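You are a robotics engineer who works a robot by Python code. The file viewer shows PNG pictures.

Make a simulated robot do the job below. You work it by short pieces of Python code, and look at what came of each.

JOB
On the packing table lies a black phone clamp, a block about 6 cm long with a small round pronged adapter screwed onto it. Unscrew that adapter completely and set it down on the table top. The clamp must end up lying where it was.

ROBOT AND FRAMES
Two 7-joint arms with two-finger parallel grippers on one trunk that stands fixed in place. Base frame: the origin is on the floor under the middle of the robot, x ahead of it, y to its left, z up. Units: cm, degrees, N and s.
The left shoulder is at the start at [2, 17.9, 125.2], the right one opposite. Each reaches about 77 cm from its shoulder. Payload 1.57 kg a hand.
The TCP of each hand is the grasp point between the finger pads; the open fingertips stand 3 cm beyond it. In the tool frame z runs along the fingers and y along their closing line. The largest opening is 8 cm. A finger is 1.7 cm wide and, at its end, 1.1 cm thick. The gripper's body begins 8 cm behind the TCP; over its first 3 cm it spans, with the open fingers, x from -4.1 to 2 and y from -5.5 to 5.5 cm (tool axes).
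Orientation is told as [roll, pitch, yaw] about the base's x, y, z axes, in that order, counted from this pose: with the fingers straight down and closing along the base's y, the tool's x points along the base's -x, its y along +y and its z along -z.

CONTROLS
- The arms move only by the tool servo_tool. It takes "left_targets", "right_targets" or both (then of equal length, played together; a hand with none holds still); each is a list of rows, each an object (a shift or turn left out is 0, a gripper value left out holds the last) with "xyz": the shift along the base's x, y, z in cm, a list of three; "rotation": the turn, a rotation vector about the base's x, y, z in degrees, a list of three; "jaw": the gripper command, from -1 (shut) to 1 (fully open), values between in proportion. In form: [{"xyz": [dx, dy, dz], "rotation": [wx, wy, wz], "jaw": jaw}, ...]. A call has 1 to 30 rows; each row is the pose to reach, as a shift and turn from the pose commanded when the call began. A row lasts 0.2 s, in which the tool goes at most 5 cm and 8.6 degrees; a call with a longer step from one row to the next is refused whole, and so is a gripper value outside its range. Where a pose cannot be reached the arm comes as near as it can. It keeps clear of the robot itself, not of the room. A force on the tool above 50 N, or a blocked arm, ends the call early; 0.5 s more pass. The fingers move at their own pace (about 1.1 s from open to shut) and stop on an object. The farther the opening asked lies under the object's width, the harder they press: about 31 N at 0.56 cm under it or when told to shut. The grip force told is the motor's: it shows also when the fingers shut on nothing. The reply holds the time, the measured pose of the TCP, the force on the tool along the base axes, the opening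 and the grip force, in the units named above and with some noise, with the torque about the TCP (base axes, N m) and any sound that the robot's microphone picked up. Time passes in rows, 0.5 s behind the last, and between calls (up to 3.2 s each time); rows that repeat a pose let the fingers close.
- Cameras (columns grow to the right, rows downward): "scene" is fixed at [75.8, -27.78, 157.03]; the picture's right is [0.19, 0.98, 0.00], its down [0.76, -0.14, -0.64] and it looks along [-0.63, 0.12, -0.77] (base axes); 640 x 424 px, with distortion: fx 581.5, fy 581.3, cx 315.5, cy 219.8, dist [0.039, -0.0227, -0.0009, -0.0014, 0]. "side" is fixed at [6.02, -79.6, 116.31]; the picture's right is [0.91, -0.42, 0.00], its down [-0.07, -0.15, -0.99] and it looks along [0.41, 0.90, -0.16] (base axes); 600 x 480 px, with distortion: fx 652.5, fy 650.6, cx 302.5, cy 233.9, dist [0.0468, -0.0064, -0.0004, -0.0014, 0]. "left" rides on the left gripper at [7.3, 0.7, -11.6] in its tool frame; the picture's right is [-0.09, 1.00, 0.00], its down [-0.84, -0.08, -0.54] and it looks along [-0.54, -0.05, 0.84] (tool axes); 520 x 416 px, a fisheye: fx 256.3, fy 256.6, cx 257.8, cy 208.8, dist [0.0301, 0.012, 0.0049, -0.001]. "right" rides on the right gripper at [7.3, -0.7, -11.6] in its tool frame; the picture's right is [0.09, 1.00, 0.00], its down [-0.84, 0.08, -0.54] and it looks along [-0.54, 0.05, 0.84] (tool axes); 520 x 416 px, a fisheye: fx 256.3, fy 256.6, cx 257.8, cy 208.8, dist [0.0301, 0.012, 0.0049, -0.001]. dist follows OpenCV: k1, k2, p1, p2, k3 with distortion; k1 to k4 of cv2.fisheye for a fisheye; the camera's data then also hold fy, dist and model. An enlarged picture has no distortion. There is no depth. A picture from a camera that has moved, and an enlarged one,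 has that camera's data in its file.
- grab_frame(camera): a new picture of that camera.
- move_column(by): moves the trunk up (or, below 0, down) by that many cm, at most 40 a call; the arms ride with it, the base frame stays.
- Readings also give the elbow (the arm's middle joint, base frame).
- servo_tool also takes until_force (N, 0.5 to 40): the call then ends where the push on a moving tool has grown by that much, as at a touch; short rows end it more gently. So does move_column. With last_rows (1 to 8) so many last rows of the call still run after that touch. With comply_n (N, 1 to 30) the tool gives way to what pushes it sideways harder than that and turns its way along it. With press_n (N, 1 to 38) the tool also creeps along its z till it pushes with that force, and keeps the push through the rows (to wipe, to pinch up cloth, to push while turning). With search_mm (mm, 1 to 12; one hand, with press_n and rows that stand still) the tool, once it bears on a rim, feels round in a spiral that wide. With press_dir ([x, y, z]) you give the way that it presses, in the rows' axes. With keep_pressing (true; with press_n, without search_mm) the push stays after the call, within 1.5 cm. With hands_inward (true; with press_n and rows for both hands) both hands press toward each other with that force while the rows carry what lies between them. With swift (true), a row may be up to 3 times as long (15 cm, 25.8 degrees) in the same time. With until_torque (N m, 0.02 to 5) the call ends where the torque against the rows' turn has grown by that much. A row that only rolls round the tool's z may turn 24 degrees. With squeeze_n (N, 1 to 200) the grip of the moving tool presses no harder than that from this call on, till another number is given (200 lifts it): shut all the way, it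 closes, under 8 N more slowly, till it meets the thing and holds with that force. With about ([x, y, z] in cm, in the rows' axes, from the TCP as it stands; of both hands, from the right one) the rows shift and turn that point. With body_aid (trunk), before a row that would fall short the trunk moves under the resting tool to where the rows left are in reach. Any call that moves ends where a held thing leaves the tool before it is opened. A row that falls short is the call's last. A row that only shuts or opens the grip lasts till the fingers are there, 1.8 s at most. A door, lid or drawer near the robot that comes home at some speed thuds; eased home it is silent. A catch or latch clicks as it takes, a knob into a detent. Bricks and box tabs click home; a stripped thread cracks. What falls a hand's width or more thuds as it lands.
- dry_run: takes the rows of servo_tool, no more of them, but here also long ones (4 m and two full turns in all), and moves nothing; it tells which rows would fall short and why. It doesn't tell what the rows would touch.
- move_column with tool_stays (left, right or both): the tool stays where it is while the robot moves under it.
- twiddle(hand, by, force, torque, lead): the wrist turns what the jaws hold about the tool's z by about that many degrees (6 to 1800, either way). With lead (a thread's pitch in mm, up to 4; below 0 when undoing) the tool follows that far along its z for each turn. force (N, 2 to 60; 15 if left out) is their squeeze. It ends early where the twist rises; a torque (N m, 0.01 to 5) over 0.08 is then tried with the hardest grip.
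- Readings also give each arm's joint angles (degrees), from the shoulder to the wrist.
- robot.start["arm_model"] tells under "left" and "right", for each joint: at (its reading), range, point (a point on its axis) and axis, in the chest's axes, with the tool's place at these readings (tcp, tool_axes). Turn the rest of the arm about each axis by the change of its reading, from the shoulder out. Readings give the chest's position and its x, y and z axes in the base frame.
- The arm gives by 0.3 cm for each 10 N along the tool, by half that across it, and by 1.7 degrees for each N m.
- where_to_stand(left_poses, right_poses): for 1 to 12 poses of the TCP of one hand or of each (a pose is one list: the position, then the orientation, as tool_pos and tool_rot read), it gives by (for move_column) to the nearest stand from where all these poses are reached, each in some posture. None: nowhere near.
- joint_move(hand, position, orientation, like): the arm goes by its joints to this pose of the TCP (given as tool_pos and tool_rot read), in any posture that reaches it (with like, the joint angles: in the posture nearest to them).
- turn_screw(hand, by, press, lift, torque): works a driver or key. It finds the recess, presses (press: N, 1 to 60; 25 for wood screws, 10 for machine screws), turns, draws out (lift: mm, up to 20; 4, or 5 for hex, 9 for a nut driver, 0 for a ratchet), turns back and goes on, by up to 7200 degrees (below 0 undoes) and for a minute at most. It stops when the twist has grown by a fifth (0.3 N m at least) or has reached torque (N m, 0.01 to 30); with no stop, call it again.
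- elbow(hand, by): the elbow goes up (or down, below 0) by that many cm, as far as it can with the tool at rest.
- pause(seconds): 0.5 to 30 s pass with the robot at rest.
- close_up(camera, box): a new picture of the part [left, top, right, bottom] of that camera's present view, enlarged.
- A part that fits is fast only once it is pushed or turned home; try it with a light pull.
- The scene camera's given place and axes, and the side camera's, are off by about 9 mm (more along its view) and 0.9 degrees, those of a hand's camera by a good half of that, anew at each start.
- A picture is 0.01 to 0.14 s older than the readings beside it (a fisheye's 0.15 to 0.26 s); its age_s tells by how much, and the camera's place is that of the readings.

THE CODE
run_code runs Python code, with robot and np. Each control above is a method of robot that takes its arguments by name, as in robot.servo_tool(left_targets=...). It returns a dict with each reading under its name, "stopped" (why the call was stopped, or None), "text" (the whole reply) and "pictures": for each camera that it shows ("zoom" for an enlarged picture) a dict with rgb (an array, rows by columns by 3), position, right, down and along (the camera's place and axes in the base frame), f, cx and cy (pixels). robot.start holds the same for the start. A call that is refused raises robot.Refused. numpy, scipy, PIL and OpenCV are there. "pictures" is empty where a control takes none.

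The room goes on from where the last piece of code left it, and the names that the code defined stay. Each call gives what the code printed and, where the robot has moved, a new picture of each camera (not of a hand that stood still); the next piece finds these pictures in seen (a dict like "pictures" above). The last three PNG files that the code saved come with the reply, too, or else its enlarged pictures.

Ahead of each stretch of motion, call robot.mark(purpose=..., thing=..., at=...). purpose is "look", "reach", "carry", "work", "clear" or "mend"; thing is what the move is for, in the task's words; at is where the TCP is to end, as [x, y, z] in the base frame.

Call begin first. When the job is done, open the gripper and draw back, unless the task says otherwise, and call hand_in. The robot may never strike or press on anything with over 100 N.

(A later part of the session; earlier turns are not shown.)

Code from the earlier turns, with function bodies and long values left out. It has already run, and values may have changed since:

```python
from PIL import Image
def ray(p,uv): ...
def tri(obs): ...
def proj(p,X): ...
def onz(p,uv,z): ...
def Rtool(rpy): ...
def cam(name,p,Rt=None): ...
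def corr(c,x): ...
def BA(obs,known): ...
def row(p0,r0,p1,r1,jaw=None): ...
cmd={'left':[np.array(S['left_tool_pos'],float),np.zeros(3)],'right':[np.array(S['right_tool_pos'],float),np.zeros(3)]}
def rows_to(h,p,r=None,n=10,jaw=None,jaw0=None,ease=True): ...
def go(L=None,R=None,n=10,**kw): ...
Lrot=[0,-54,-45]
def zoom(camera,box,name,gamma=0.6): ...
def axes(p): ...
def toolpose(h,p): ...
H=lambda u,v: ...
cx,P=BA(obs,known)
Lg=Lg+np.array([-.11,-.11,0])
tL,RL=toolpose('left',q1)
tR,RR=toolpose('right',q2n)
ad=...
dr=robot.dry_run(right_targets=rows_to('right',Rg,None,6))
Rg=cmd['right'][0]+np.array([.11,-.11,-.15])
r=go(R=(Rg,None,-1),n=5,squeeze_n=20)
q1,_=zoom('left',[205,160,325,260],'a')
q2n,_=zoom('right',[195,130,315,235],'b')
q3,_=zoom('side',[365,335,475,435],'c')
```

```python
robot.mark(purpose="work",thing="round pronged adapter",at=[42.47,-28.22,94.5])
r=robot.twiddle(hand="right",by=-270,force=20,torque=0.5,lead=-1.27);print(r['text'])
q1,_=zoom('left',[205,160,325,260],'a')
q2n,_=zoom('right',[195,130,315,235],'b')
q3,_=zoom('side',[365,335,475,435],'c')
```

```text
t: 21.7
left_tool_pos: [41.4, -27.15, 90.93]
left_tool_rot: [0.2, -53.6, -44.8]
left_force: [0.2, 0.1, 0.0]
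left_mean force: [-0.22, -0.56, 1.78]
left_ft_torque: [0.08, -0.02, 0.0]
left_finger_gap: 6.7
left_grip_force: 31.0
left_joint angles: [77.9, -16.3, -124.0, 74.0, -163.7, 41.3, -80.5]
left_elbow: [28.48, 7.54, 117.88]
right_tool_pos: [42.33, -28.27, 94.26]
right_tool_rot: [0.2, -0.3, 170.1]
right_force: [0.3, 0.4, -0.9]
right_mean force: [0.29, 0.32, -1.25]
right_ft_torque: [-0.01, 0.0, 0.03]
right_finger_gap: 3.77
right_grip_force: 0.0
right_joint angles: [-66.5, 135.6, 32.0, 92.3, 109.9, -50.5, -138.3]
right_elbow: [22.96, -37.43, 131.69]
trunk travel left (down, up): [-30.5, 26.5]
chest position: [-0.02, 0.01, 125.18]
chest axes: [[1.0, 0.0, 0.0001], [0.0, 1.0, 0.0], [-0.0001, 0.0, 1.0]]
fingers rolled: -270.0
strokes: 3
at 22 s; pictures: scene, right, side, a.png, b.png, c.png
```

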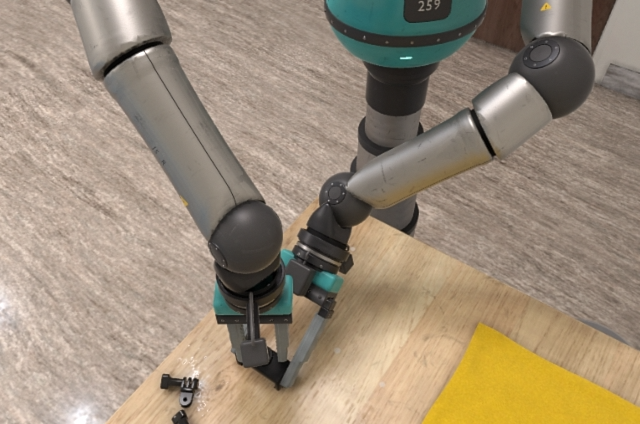

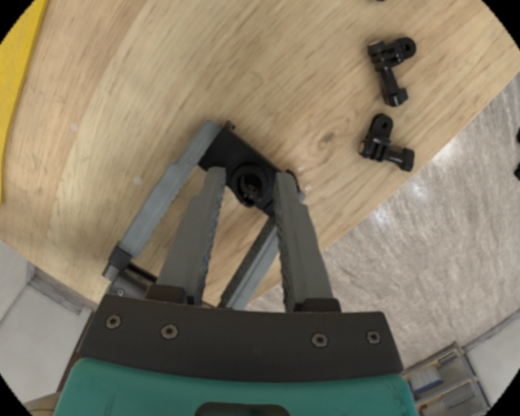

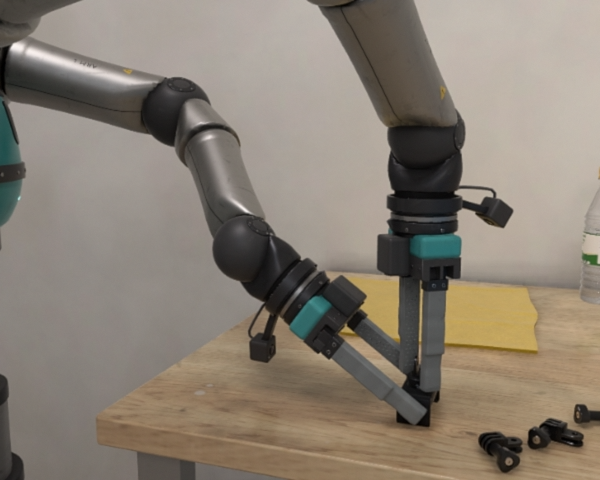

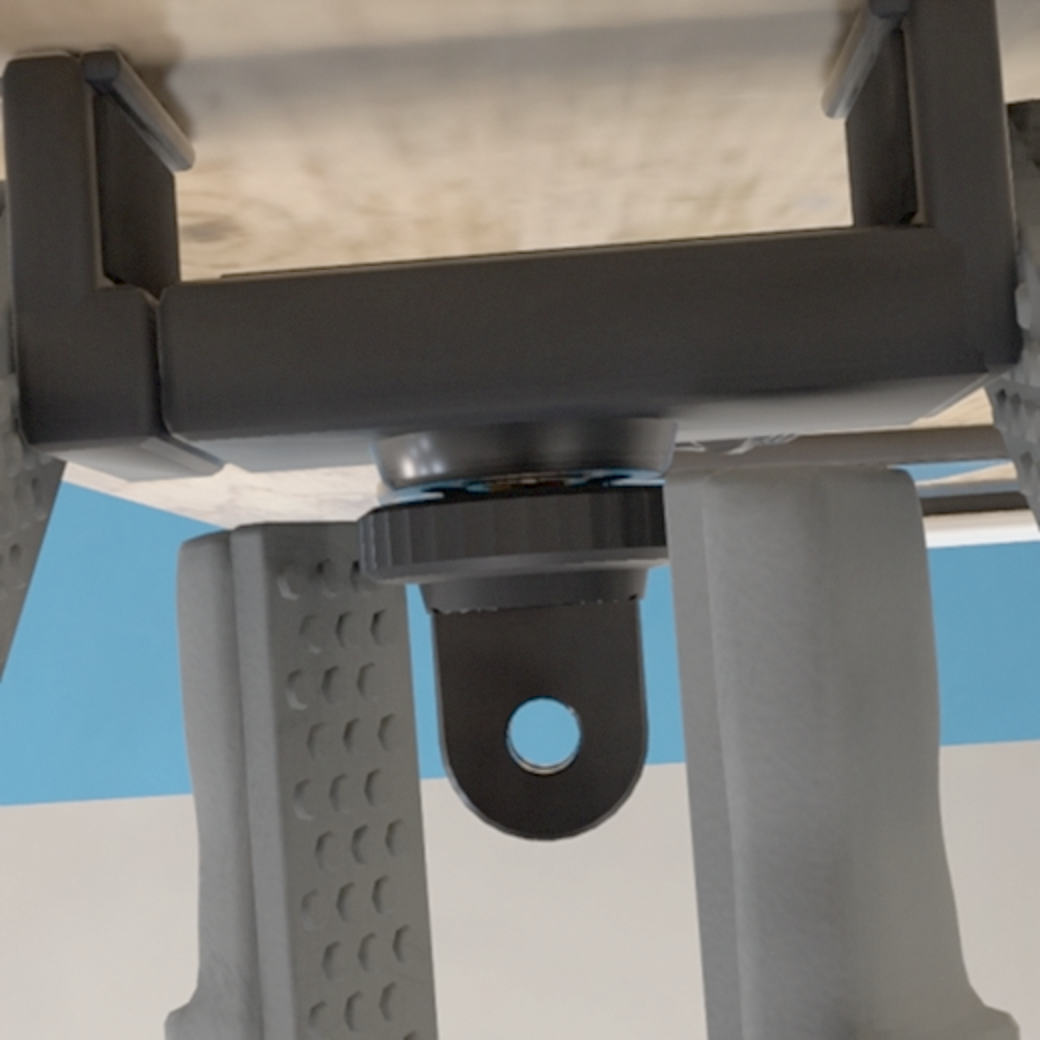

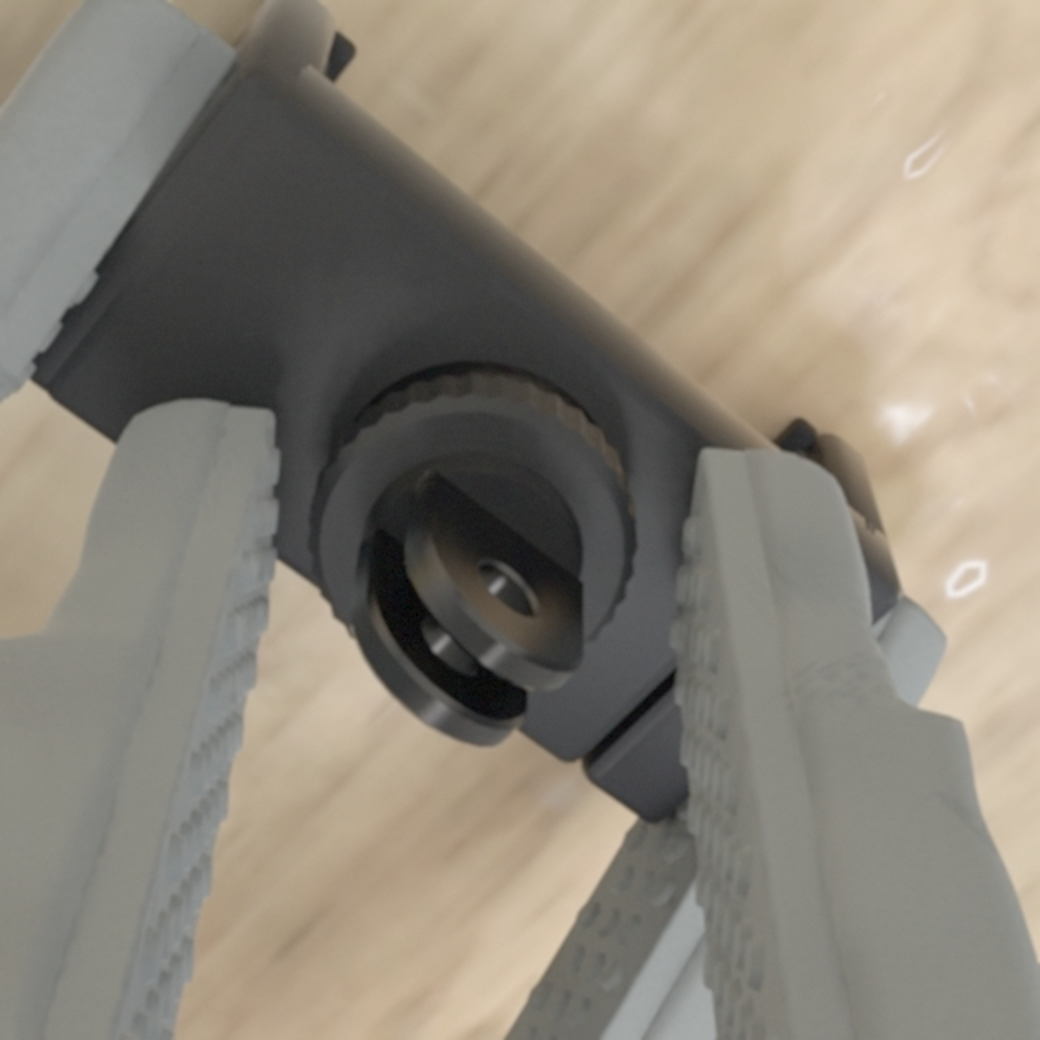

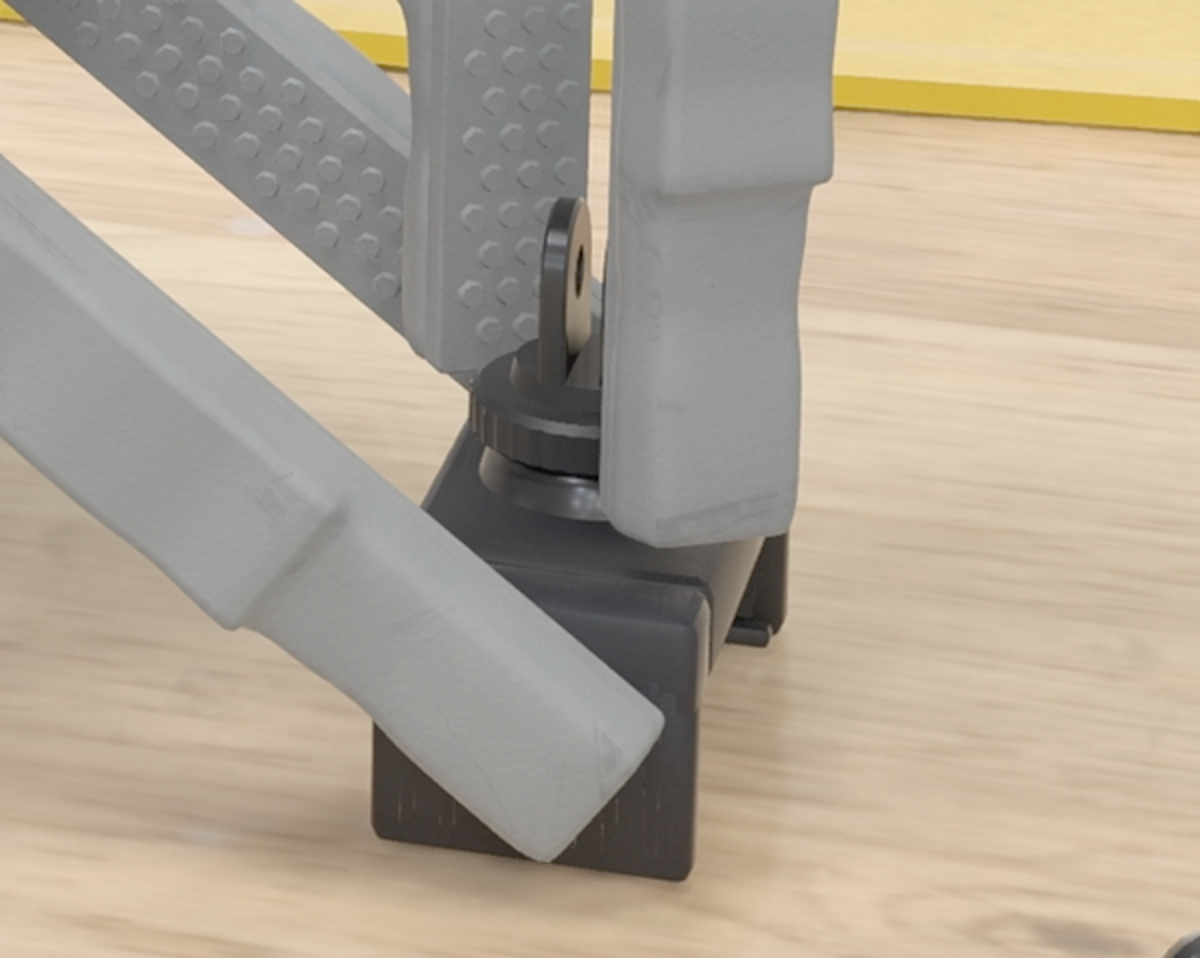

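```python
robot.mark(purpose="work",thing="round pronged adapter",at=[42.42,-28.2,94.7])
rows=[dict(xyz=[0,0,float(-.12*s)],rotation=[0,0,float(-90*s)]) for s in 0.5-0.5*np.cos(np.pi*np.arange(1,7)/6)]
r=robot.servo_tool(right_targets=rows,swift=True);print(r['stopped'],r['right_tool_pos'],r['right_tool_rot'],r['right_force'])
if not r['stopped']:
    r=robot.twiddle(hand="right",by=-1620,force=20,lead=-1.27);print(r['text'])
q1,_=zoom('left',[205,160,325,260],'a')
q2n,_=zoom('right',[195,130,315,235],'b')
q3,_=zoom('side',[365,335,475,435],'c')
```

```text
None [42.33, -28.24, 94.1] [0.1, -0.4, 80.0] [0.4, -0.5, 0.0]
t: 82.3
left_tool_pos: [41.35, -27.27, 91.83]
left_tool_rot: [0.0, -53.7, -44.7]
left_force: [-0.3, 0.8, -1.3]
left_mean force: [0.34, -0.68, -0.01]
left_ft_torque: [-0.01, 0.03, 0.0]
left_finger_gap: 6.7
left_grip_force: 30.9
left_joint angles: [81.2, -17.4, -125.9, 75.2, -162.4, 41.0, -77.2]
left_elbow: [28.58, 7.12, 119.27]
right_tool_pos: [42.49, -28.33, 94.97]
right_tool_rot: [0.7, -0.5, -160.7]
right_force: [0.2, 0.3, 0.8]
right_mean force: [0.2, -0.09, -0.67]
right_ft_torque: [-0.02, 0.01, 0.02]
right_finger_gap: 3.78
right_grip_force: 0.0
right_joint angles: [-66.4, 134.3, 34.5, 92.7, 107.8, -53.5, -166.3]
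right_elbow: [22.61, -37.59, 131.44]
trunk travel left (down, up): [-30.3, 26.7]
chest position: [-0.12, -0.03, 124.98]
chest axes: [[1.0, 0.0, 0.0], [0.0, 1.0, 0.0001], [0.0, -0.0001, 1.0]]
fingers rolled: -598.0
strokes: 10
at 82 s; pictures: scene, right, left, side, a.png, b.png, c.png
```

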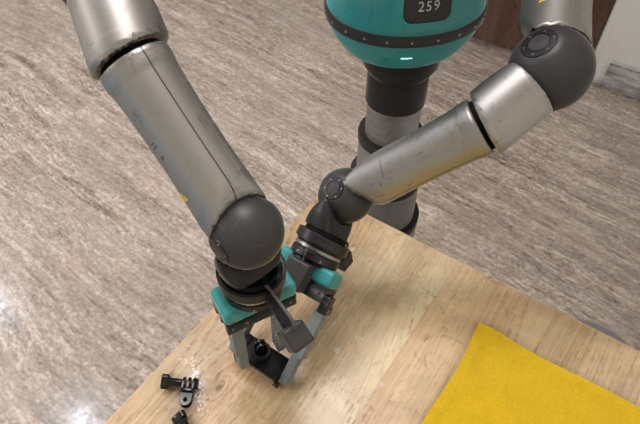

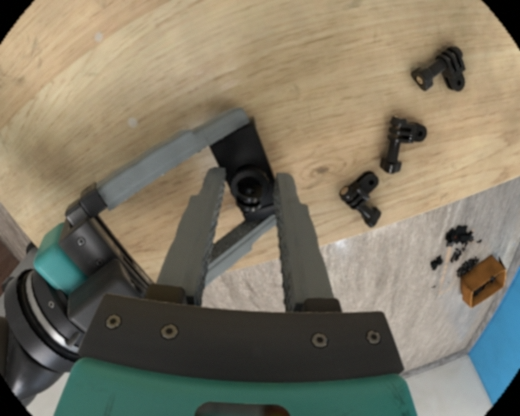

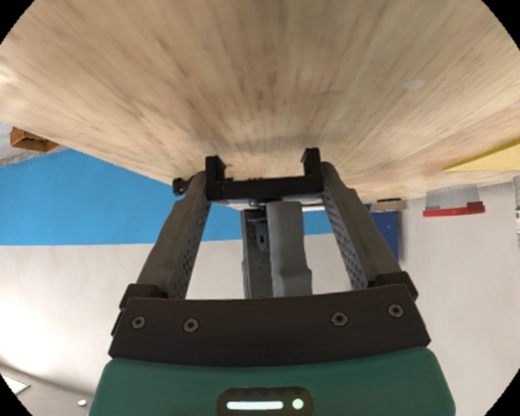

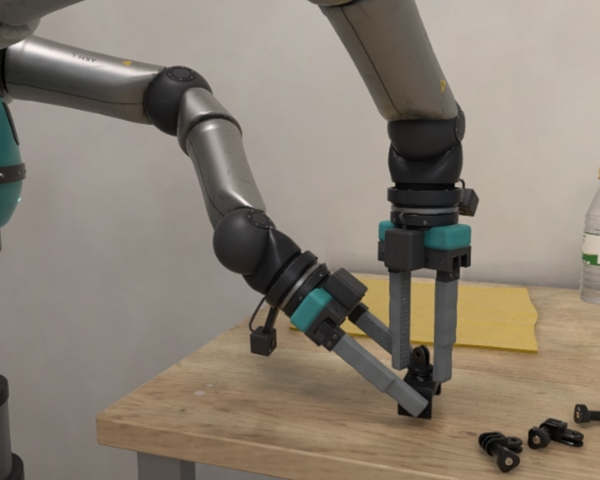

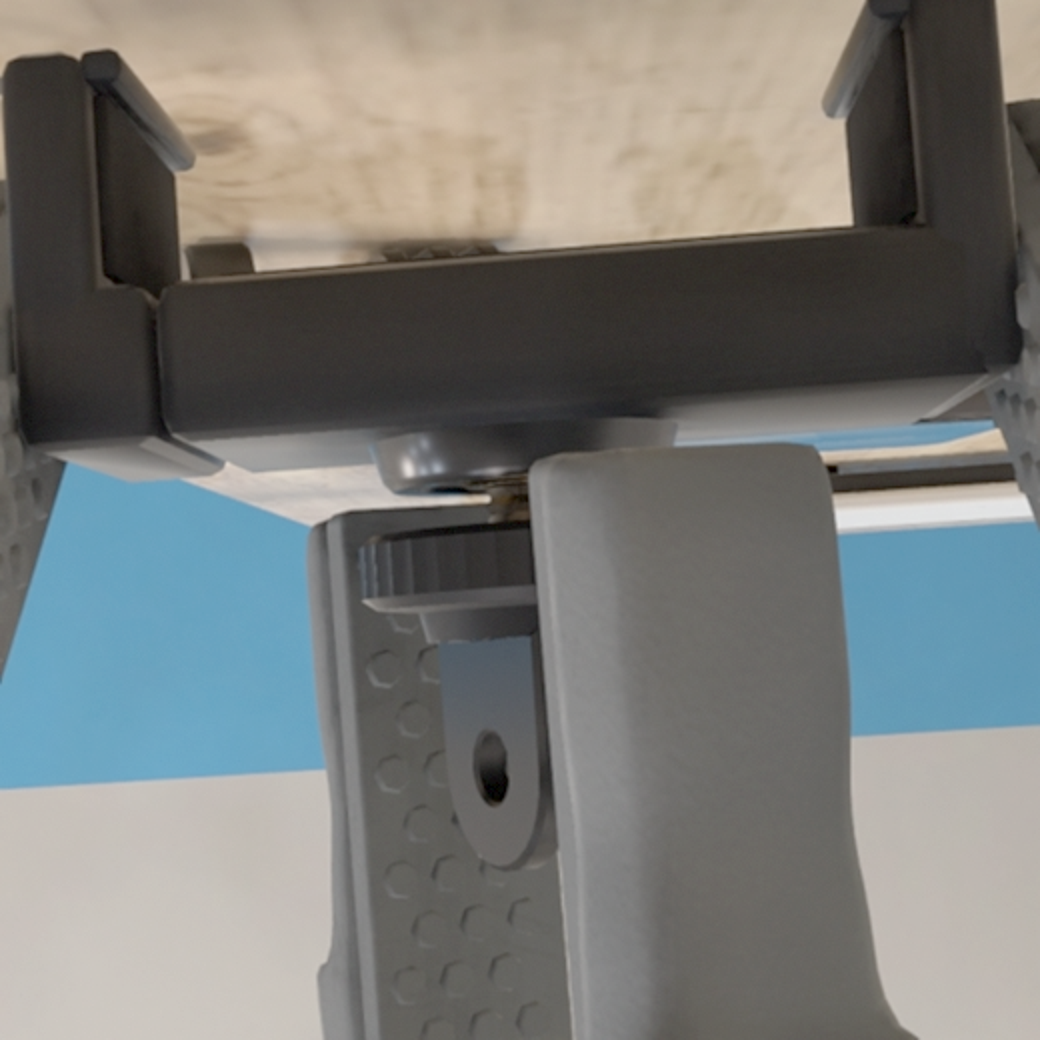

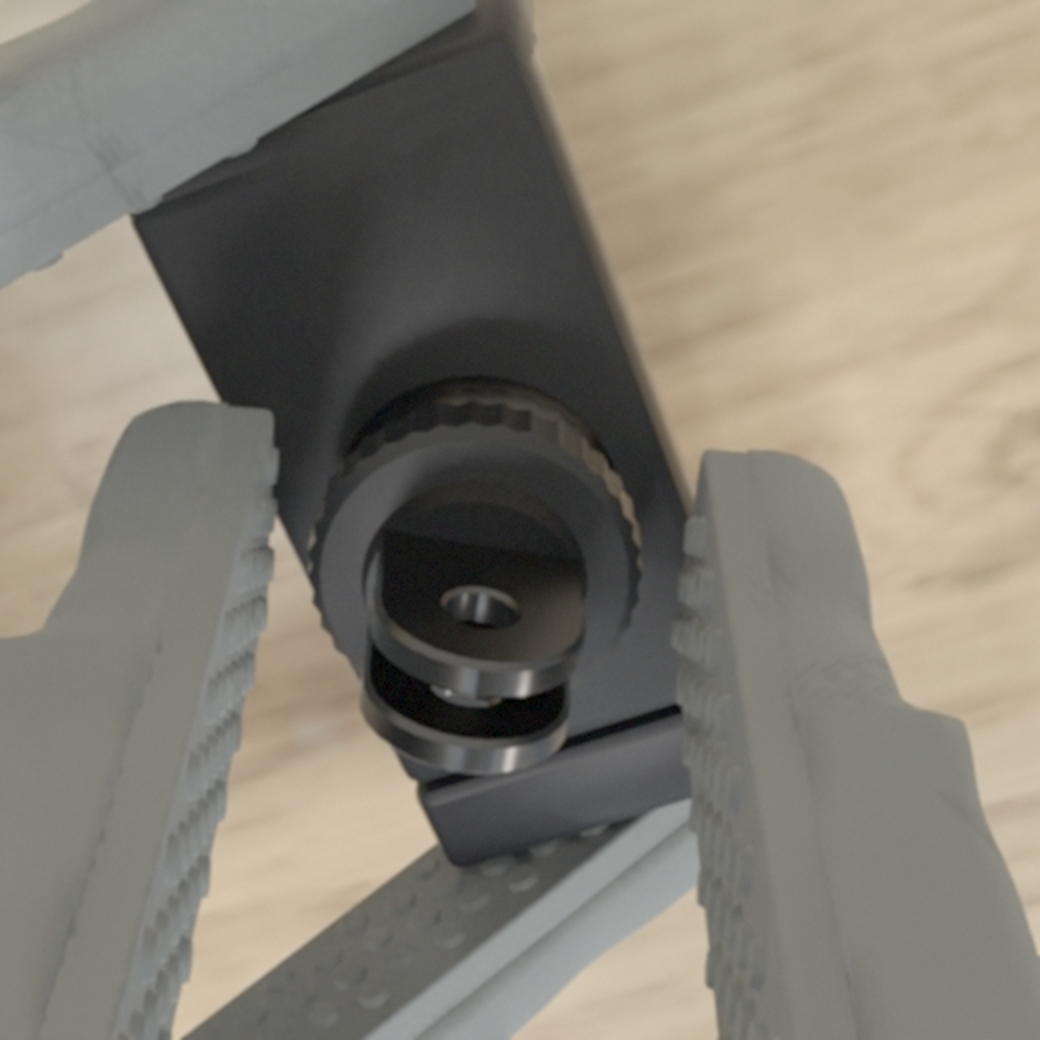

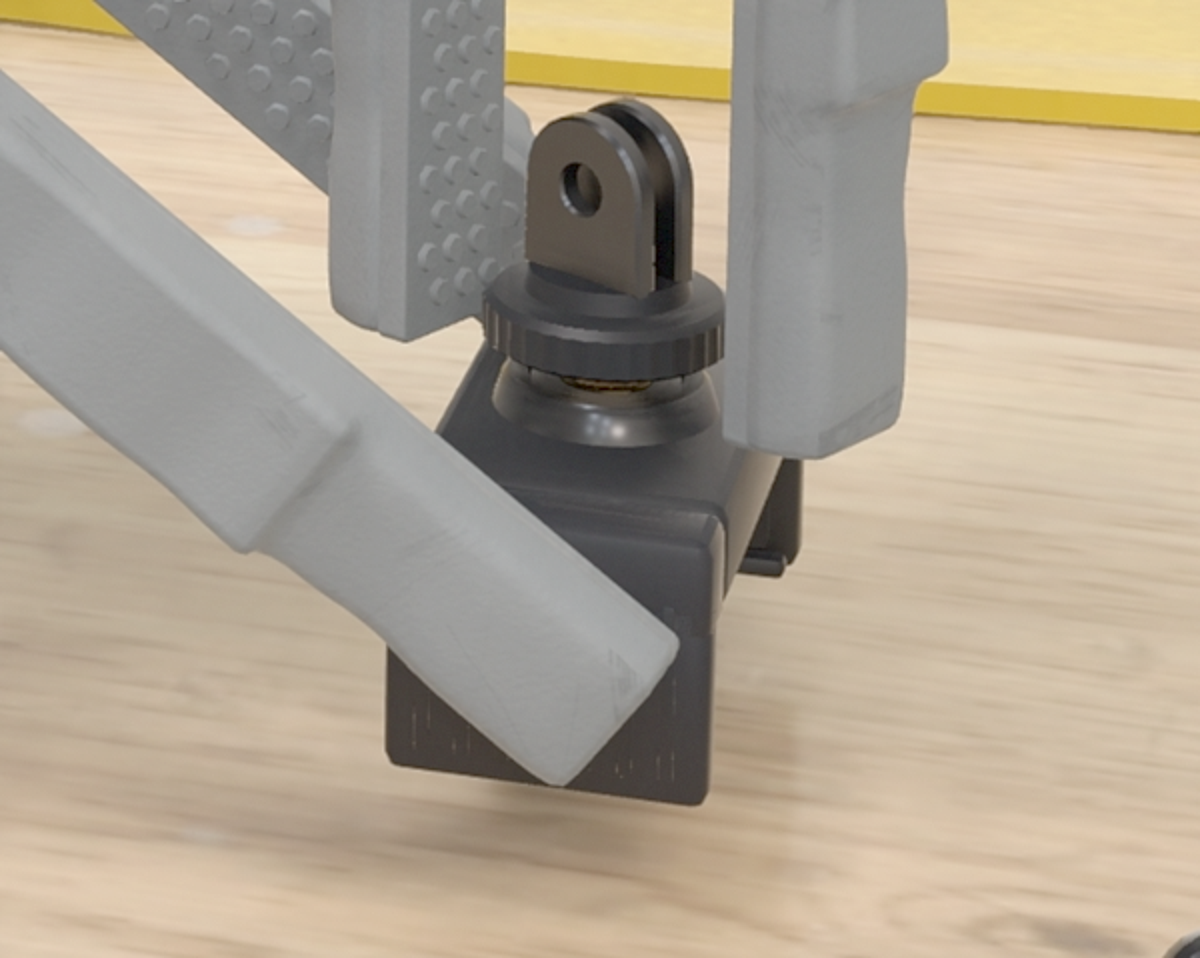

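```python
ease=lambda n:0.5-0.5*np.cos(np.pi*np.arange(1,n+1)/n)
def brief(r):
    print('t',r['t'],'stopped',r['stopped'])
    for h in('left','right'):print(' ',h,r[h+'_tool_pos'],r[h+'_tool_rot'],'F',r[h+'_force'],r.get(h+'_mean force'),'T',r[h+'_ft_torque'],'gap',r[h+'_finger_gap'],r[h+'_grip_force'],'q7',r[h+'_joint angles'][-1])
    for l in r['text'].split('\n'):
        if 'sound' in l or 'heard' in l:print(l)
robot.mark(purpose="mend",thing="phone clamp",at=[41.35,-27.25,90.8])
r=robot.servo_tool(left_targets=[dict(xyz=[0,0,float(-1.08*s)]) for s in ease(6)],until_force=4);brief(r)
q3,_=zoom('side',[365,335,475,435],'c')
print(robot.dry_run(right_targets=[dict(xyz=[0,0,-.3],rotation=[0,0,-92]),dict(xyz=[0,0,-.7],rotation=[0,0,-184])])['text'])
```

```text
t 84.4 stopped stopped in row 6 (left hand): the force on the tool changed by as much as was asked; the commanded pose now lies on the row's line, as far along as the tool got
  left [41.35, -27.25, 90.92] [0.1, -53.9, -44.7] F [0.9, -0.8, 0.4] None T [0.04, -0.04, -0.02] gap 6.7 30.7 q7 -81.9
  right [42.45, -28.31, 94.94] [0.6, -0.6, -160.7] F [-0.5, -1.1, -0.5] None T [-0.02, -0.01, 0.01] gap 3.78 0.0 q7 -166.3
every row is in reach
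at 84 s; pictures: scene, left, side, c.png
```

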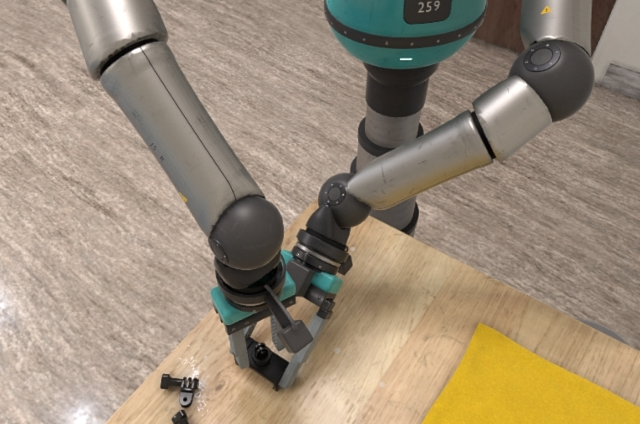

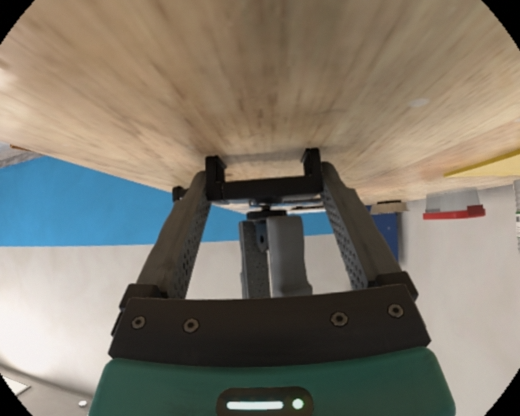

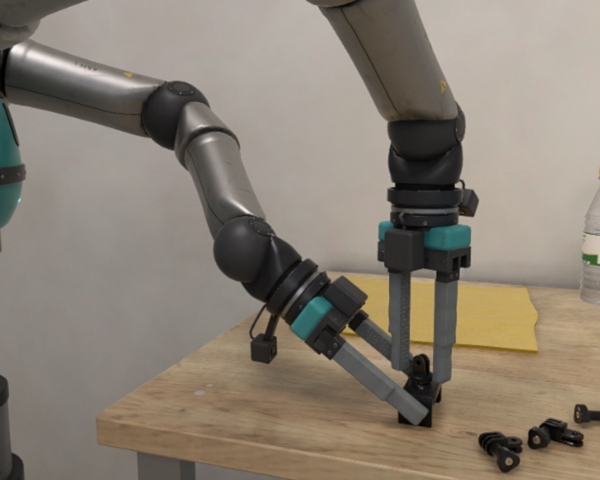

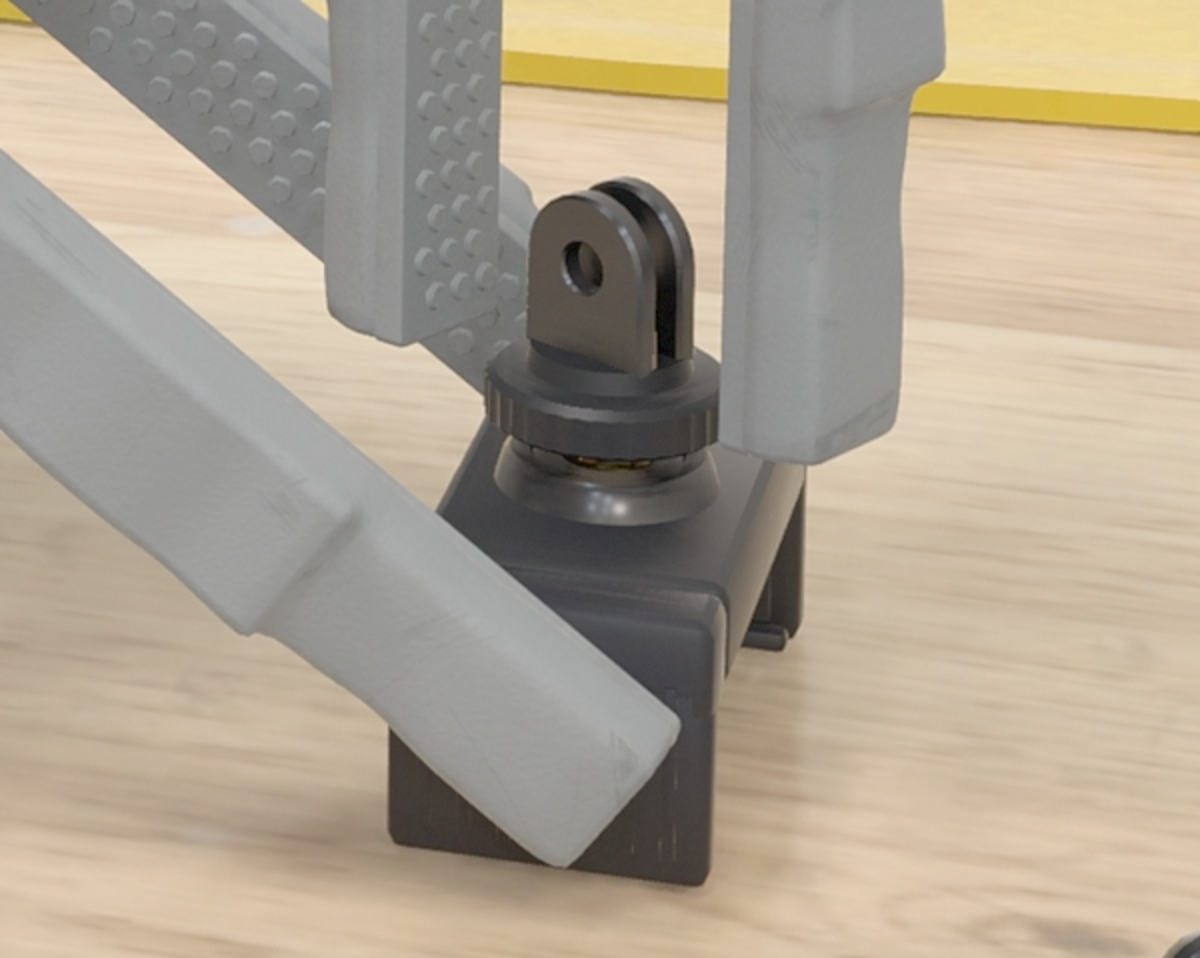

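```python
robot.mark(purpose="work",thing="phone clamp",at=[41.35,-27.25,90.85])
r=robot.servo_tool(left_targets=[dict(xyz=[0,0,0])]*3,press_n=6,press_dir=[0,0,-1],keep_pressing=True);brief(r)
def rollrows(r,p1,dyaw,n,jaw=None):
    p0=np.array(r['right_tool_pos']);e0=np.array(r['right_tool_rot']);e1=np.array([0,0,e0[2]+dyaw])
    return [row(p0,e0,p0+(np.array(p1)-p0)*s,e0+(e1-e0)*s,jaw) for s in ease(n)]
robot.mark(purpose="work",thing="round pronged adapter",at=[42.45,-28.33,94.3])
r=robot.servo_tool(right_targets=rollrows(r,[42.45,-28.33,94.25],-178,12),swift=True);brief(r)
q1,_=zoom('left',[205,160,325,260],'a')
q2n,_=zoom('right',[195,130,315,235],'b')
q3,_=zoom('side',[365,335,475,435],'c')
```

```text
t 85.1 stopped None
  left [41.34, -27.25, 90.91] [0.2, -54.2, -44.8] F [-0.2, 0.3, 7.9] [-0.43, -0.02, 5.02] T [0.05, 0.0, 0.0] gap 6.7 30.7 q7 -81.8
  right [42.4, -28.26, 94.98] [0.7, -0.6, -160.7] F [-0.4, -0.3, 0.2] [-0.05, -0.02, -0.32] T [-0.02, 0.02, 0.02] gap 3.78 0.0 q7 -166.3
t 88.0 stopped None
  left [41.35, -27.26, 90.91] [0.2, -54.2, -44.8] F [-0.9, 1.6, 6.5] None T [0.08, -0.02, -0.02] gap 6.7 30.2 q7 -80.6
  right [42.36, -28.35, 94.04] [-0.1, 0.0, 21.2] F [0.4, -0.4, 0.3] None T [-0.04, -0.04, 0.01] gap 3.78 0.0 q7 7.1
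at 88 s; pictures: scene, right, side, a.png, b.png, c.png
```

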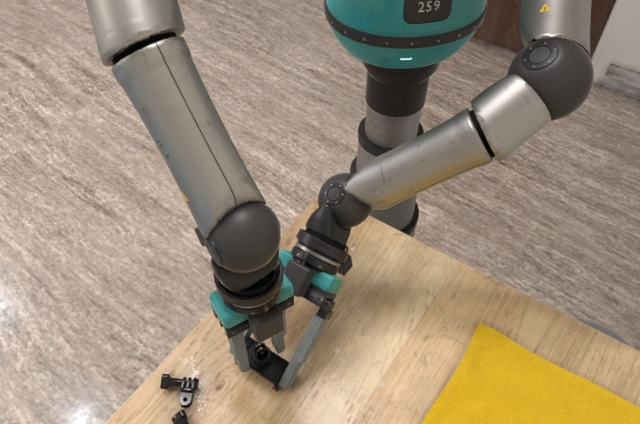

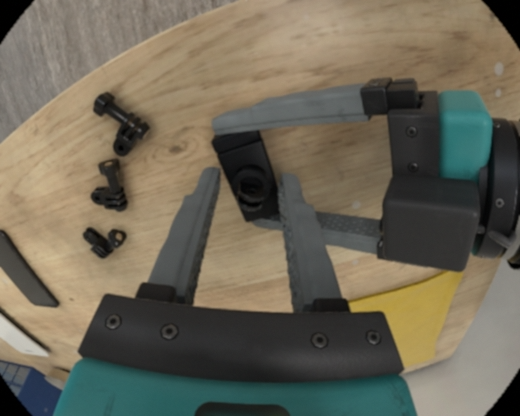

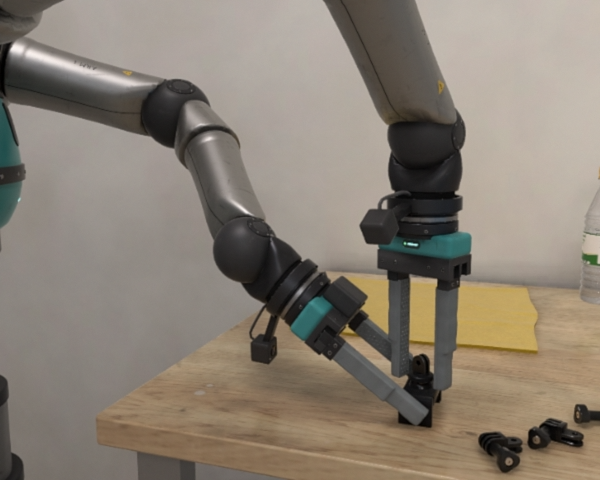

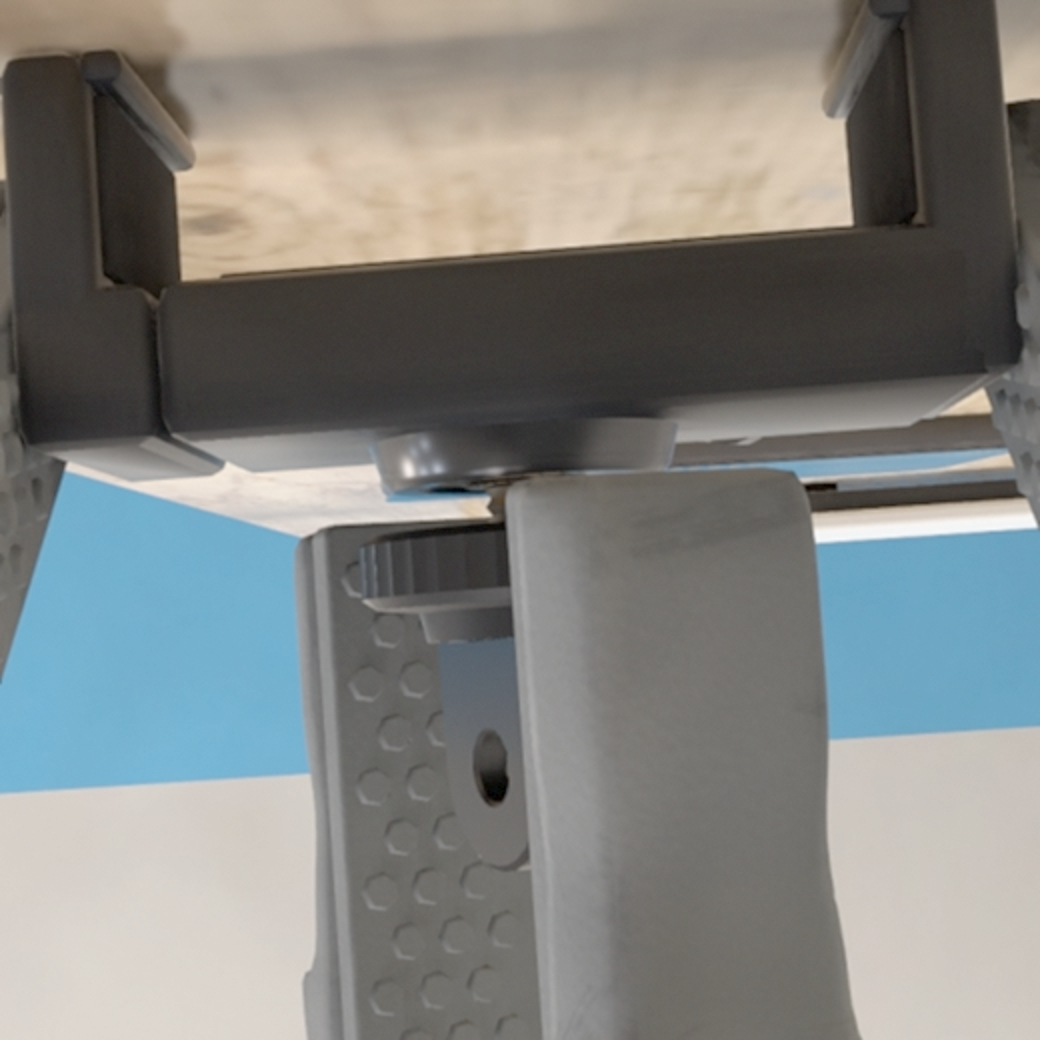

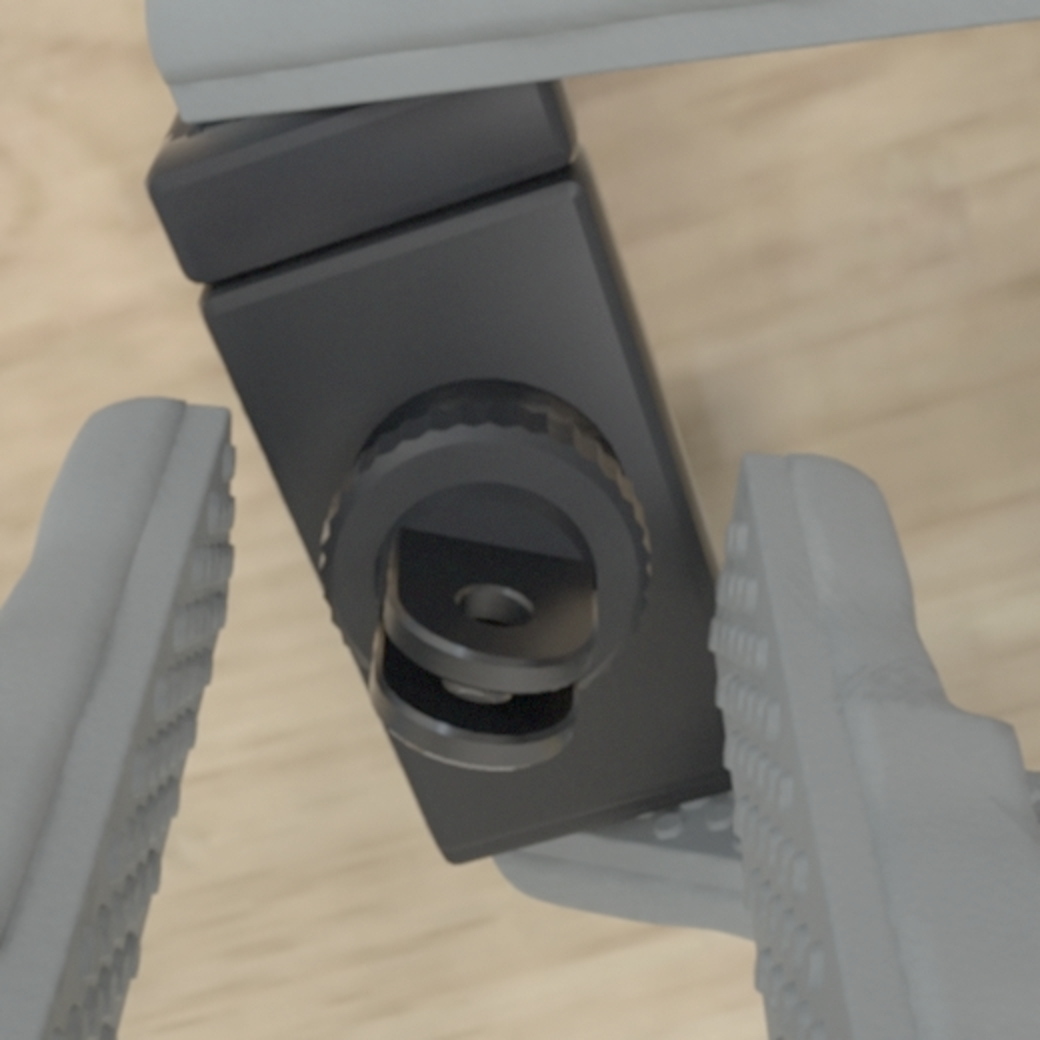

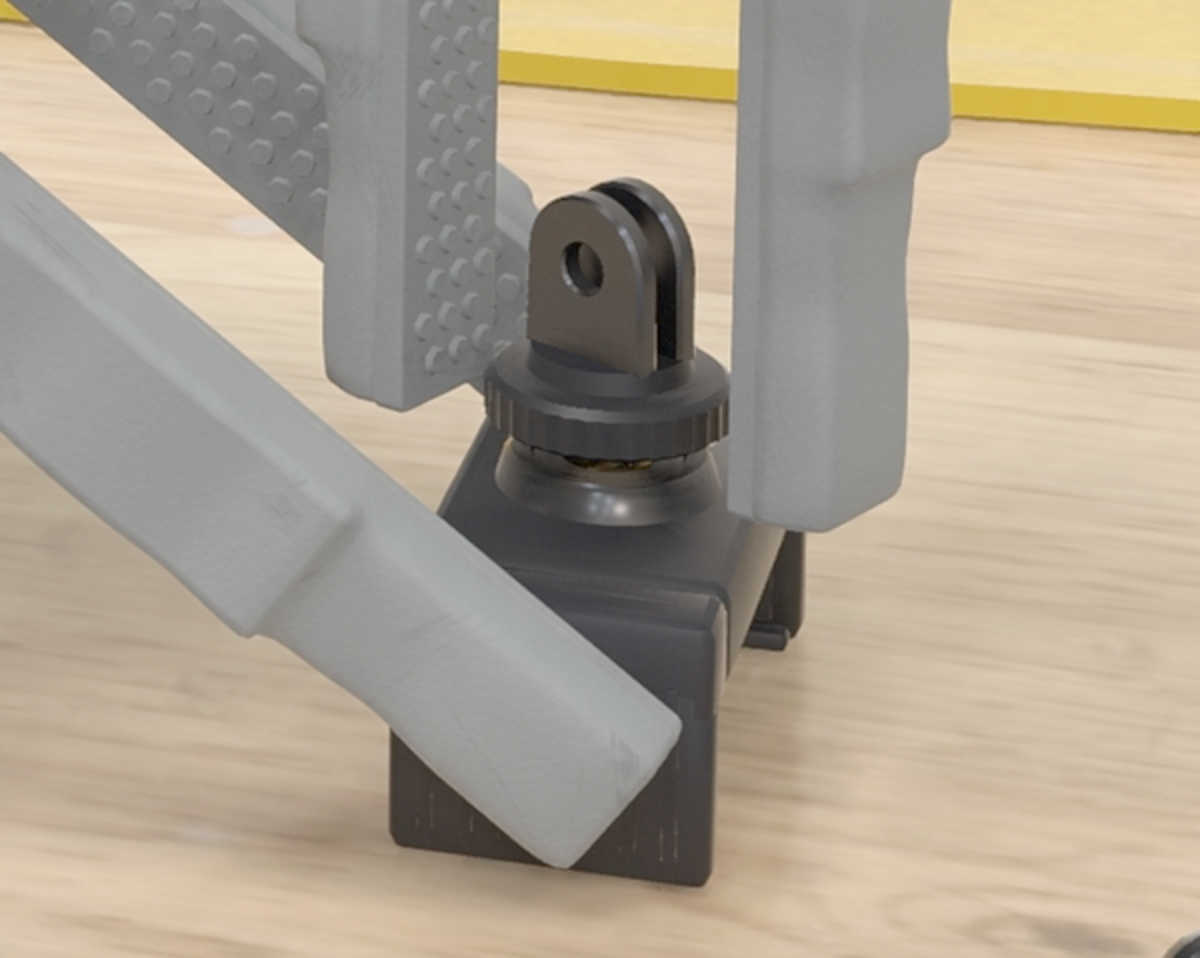

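```python
def stroke(ang=176,up=0.2):
    rows=[dict(xyz=[0,0,0],jaw=-1)]+[dict(xyz=[0,0,float(.065*s+(up-.065)*s**3)],rotation=[0,0,float(ang*s)]) for s in ease(12)]
    return robot.servo_tool(right_targets=rows,swift=True,squeeze_n=20)
def looks():
    global q1,q2n,q3
    q1,_=zoom('left',[205,160,325,260],'a');q2n,_=zoom('right',[195,130,315,235],'b');q3,_=zoom('side',[365,335,475,435],'c')
    ims=[Image.open(n+'.png') for n in 'abc'];ims=[i.resize((int(i.width*520/i.height),520)) for i in ims]
    import os
    for n in 'abc':os.remove(n+'.png')
    Image.fromarray(np.hstack([np.array(i) for i in ims])).save('m.png')
robot.mark(purpose="work",thing="round pronged adapter",at=[42.42,-28.33,94.3])
r=stroke();brief(r);looks()
```

```text
t 91.7 stopped None
  left [41.34, -27.38, 90.91] [0.3, -54.1, -45.0] F [-0.3, 0.1, 6.2] None T [0.06, -0.02, -0.04] gap 6.7 30.9 q7 -80.5
  right [42.38, -28.36, 94.34] [-0.2, -0.1, -162.5] F [1.3, 1.5, -0.7] None T [0.02, -0.03, 0.0] gap 2.38 18.2 q7 -165.6
at 92 s; pictures: scene, right, side, m.png
```

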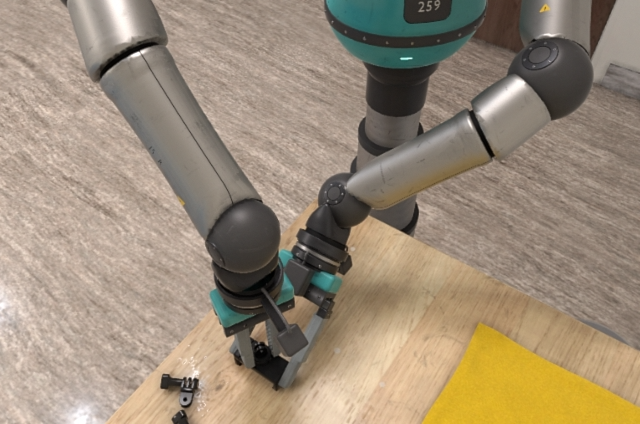

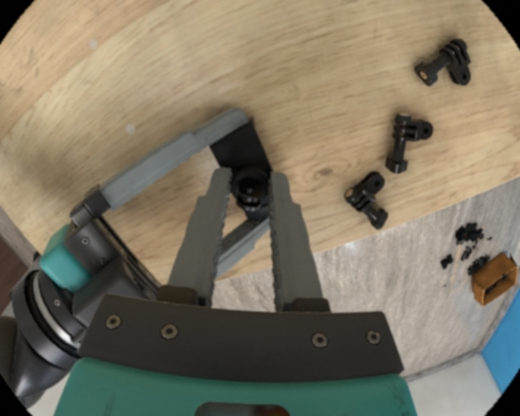

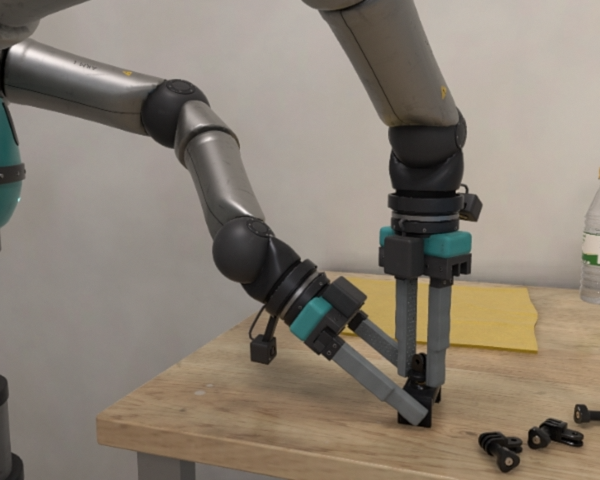

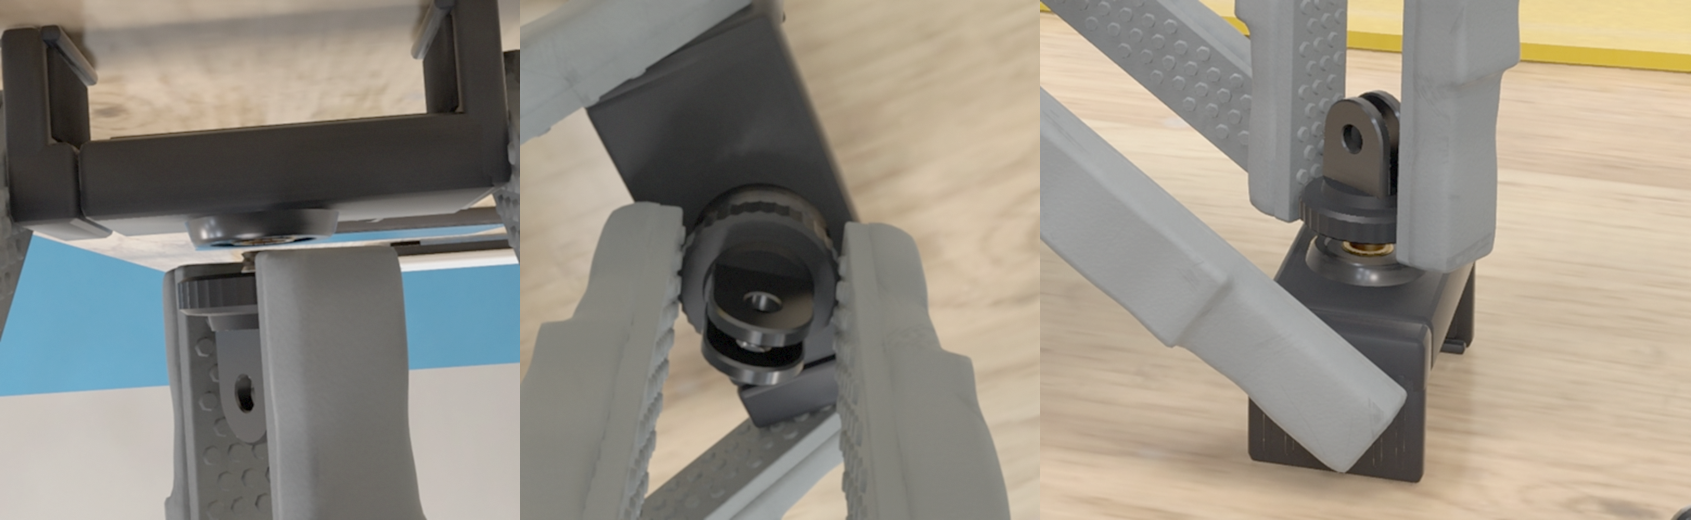

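```python
qq,_=zoom('left',[240,192,290,232],'a');qq2,_=zoom('side',[402,355,442,395],'c')
Image.fromarray((255*(q1['rgb']/255.)**.6).astype(np.uint8)).crop((160,190,360,350)).resize((1000,800),Image.BICUBIC).save('b.png')
```

```text
at 92 s; pictures: a.png, c.png, b.png
```

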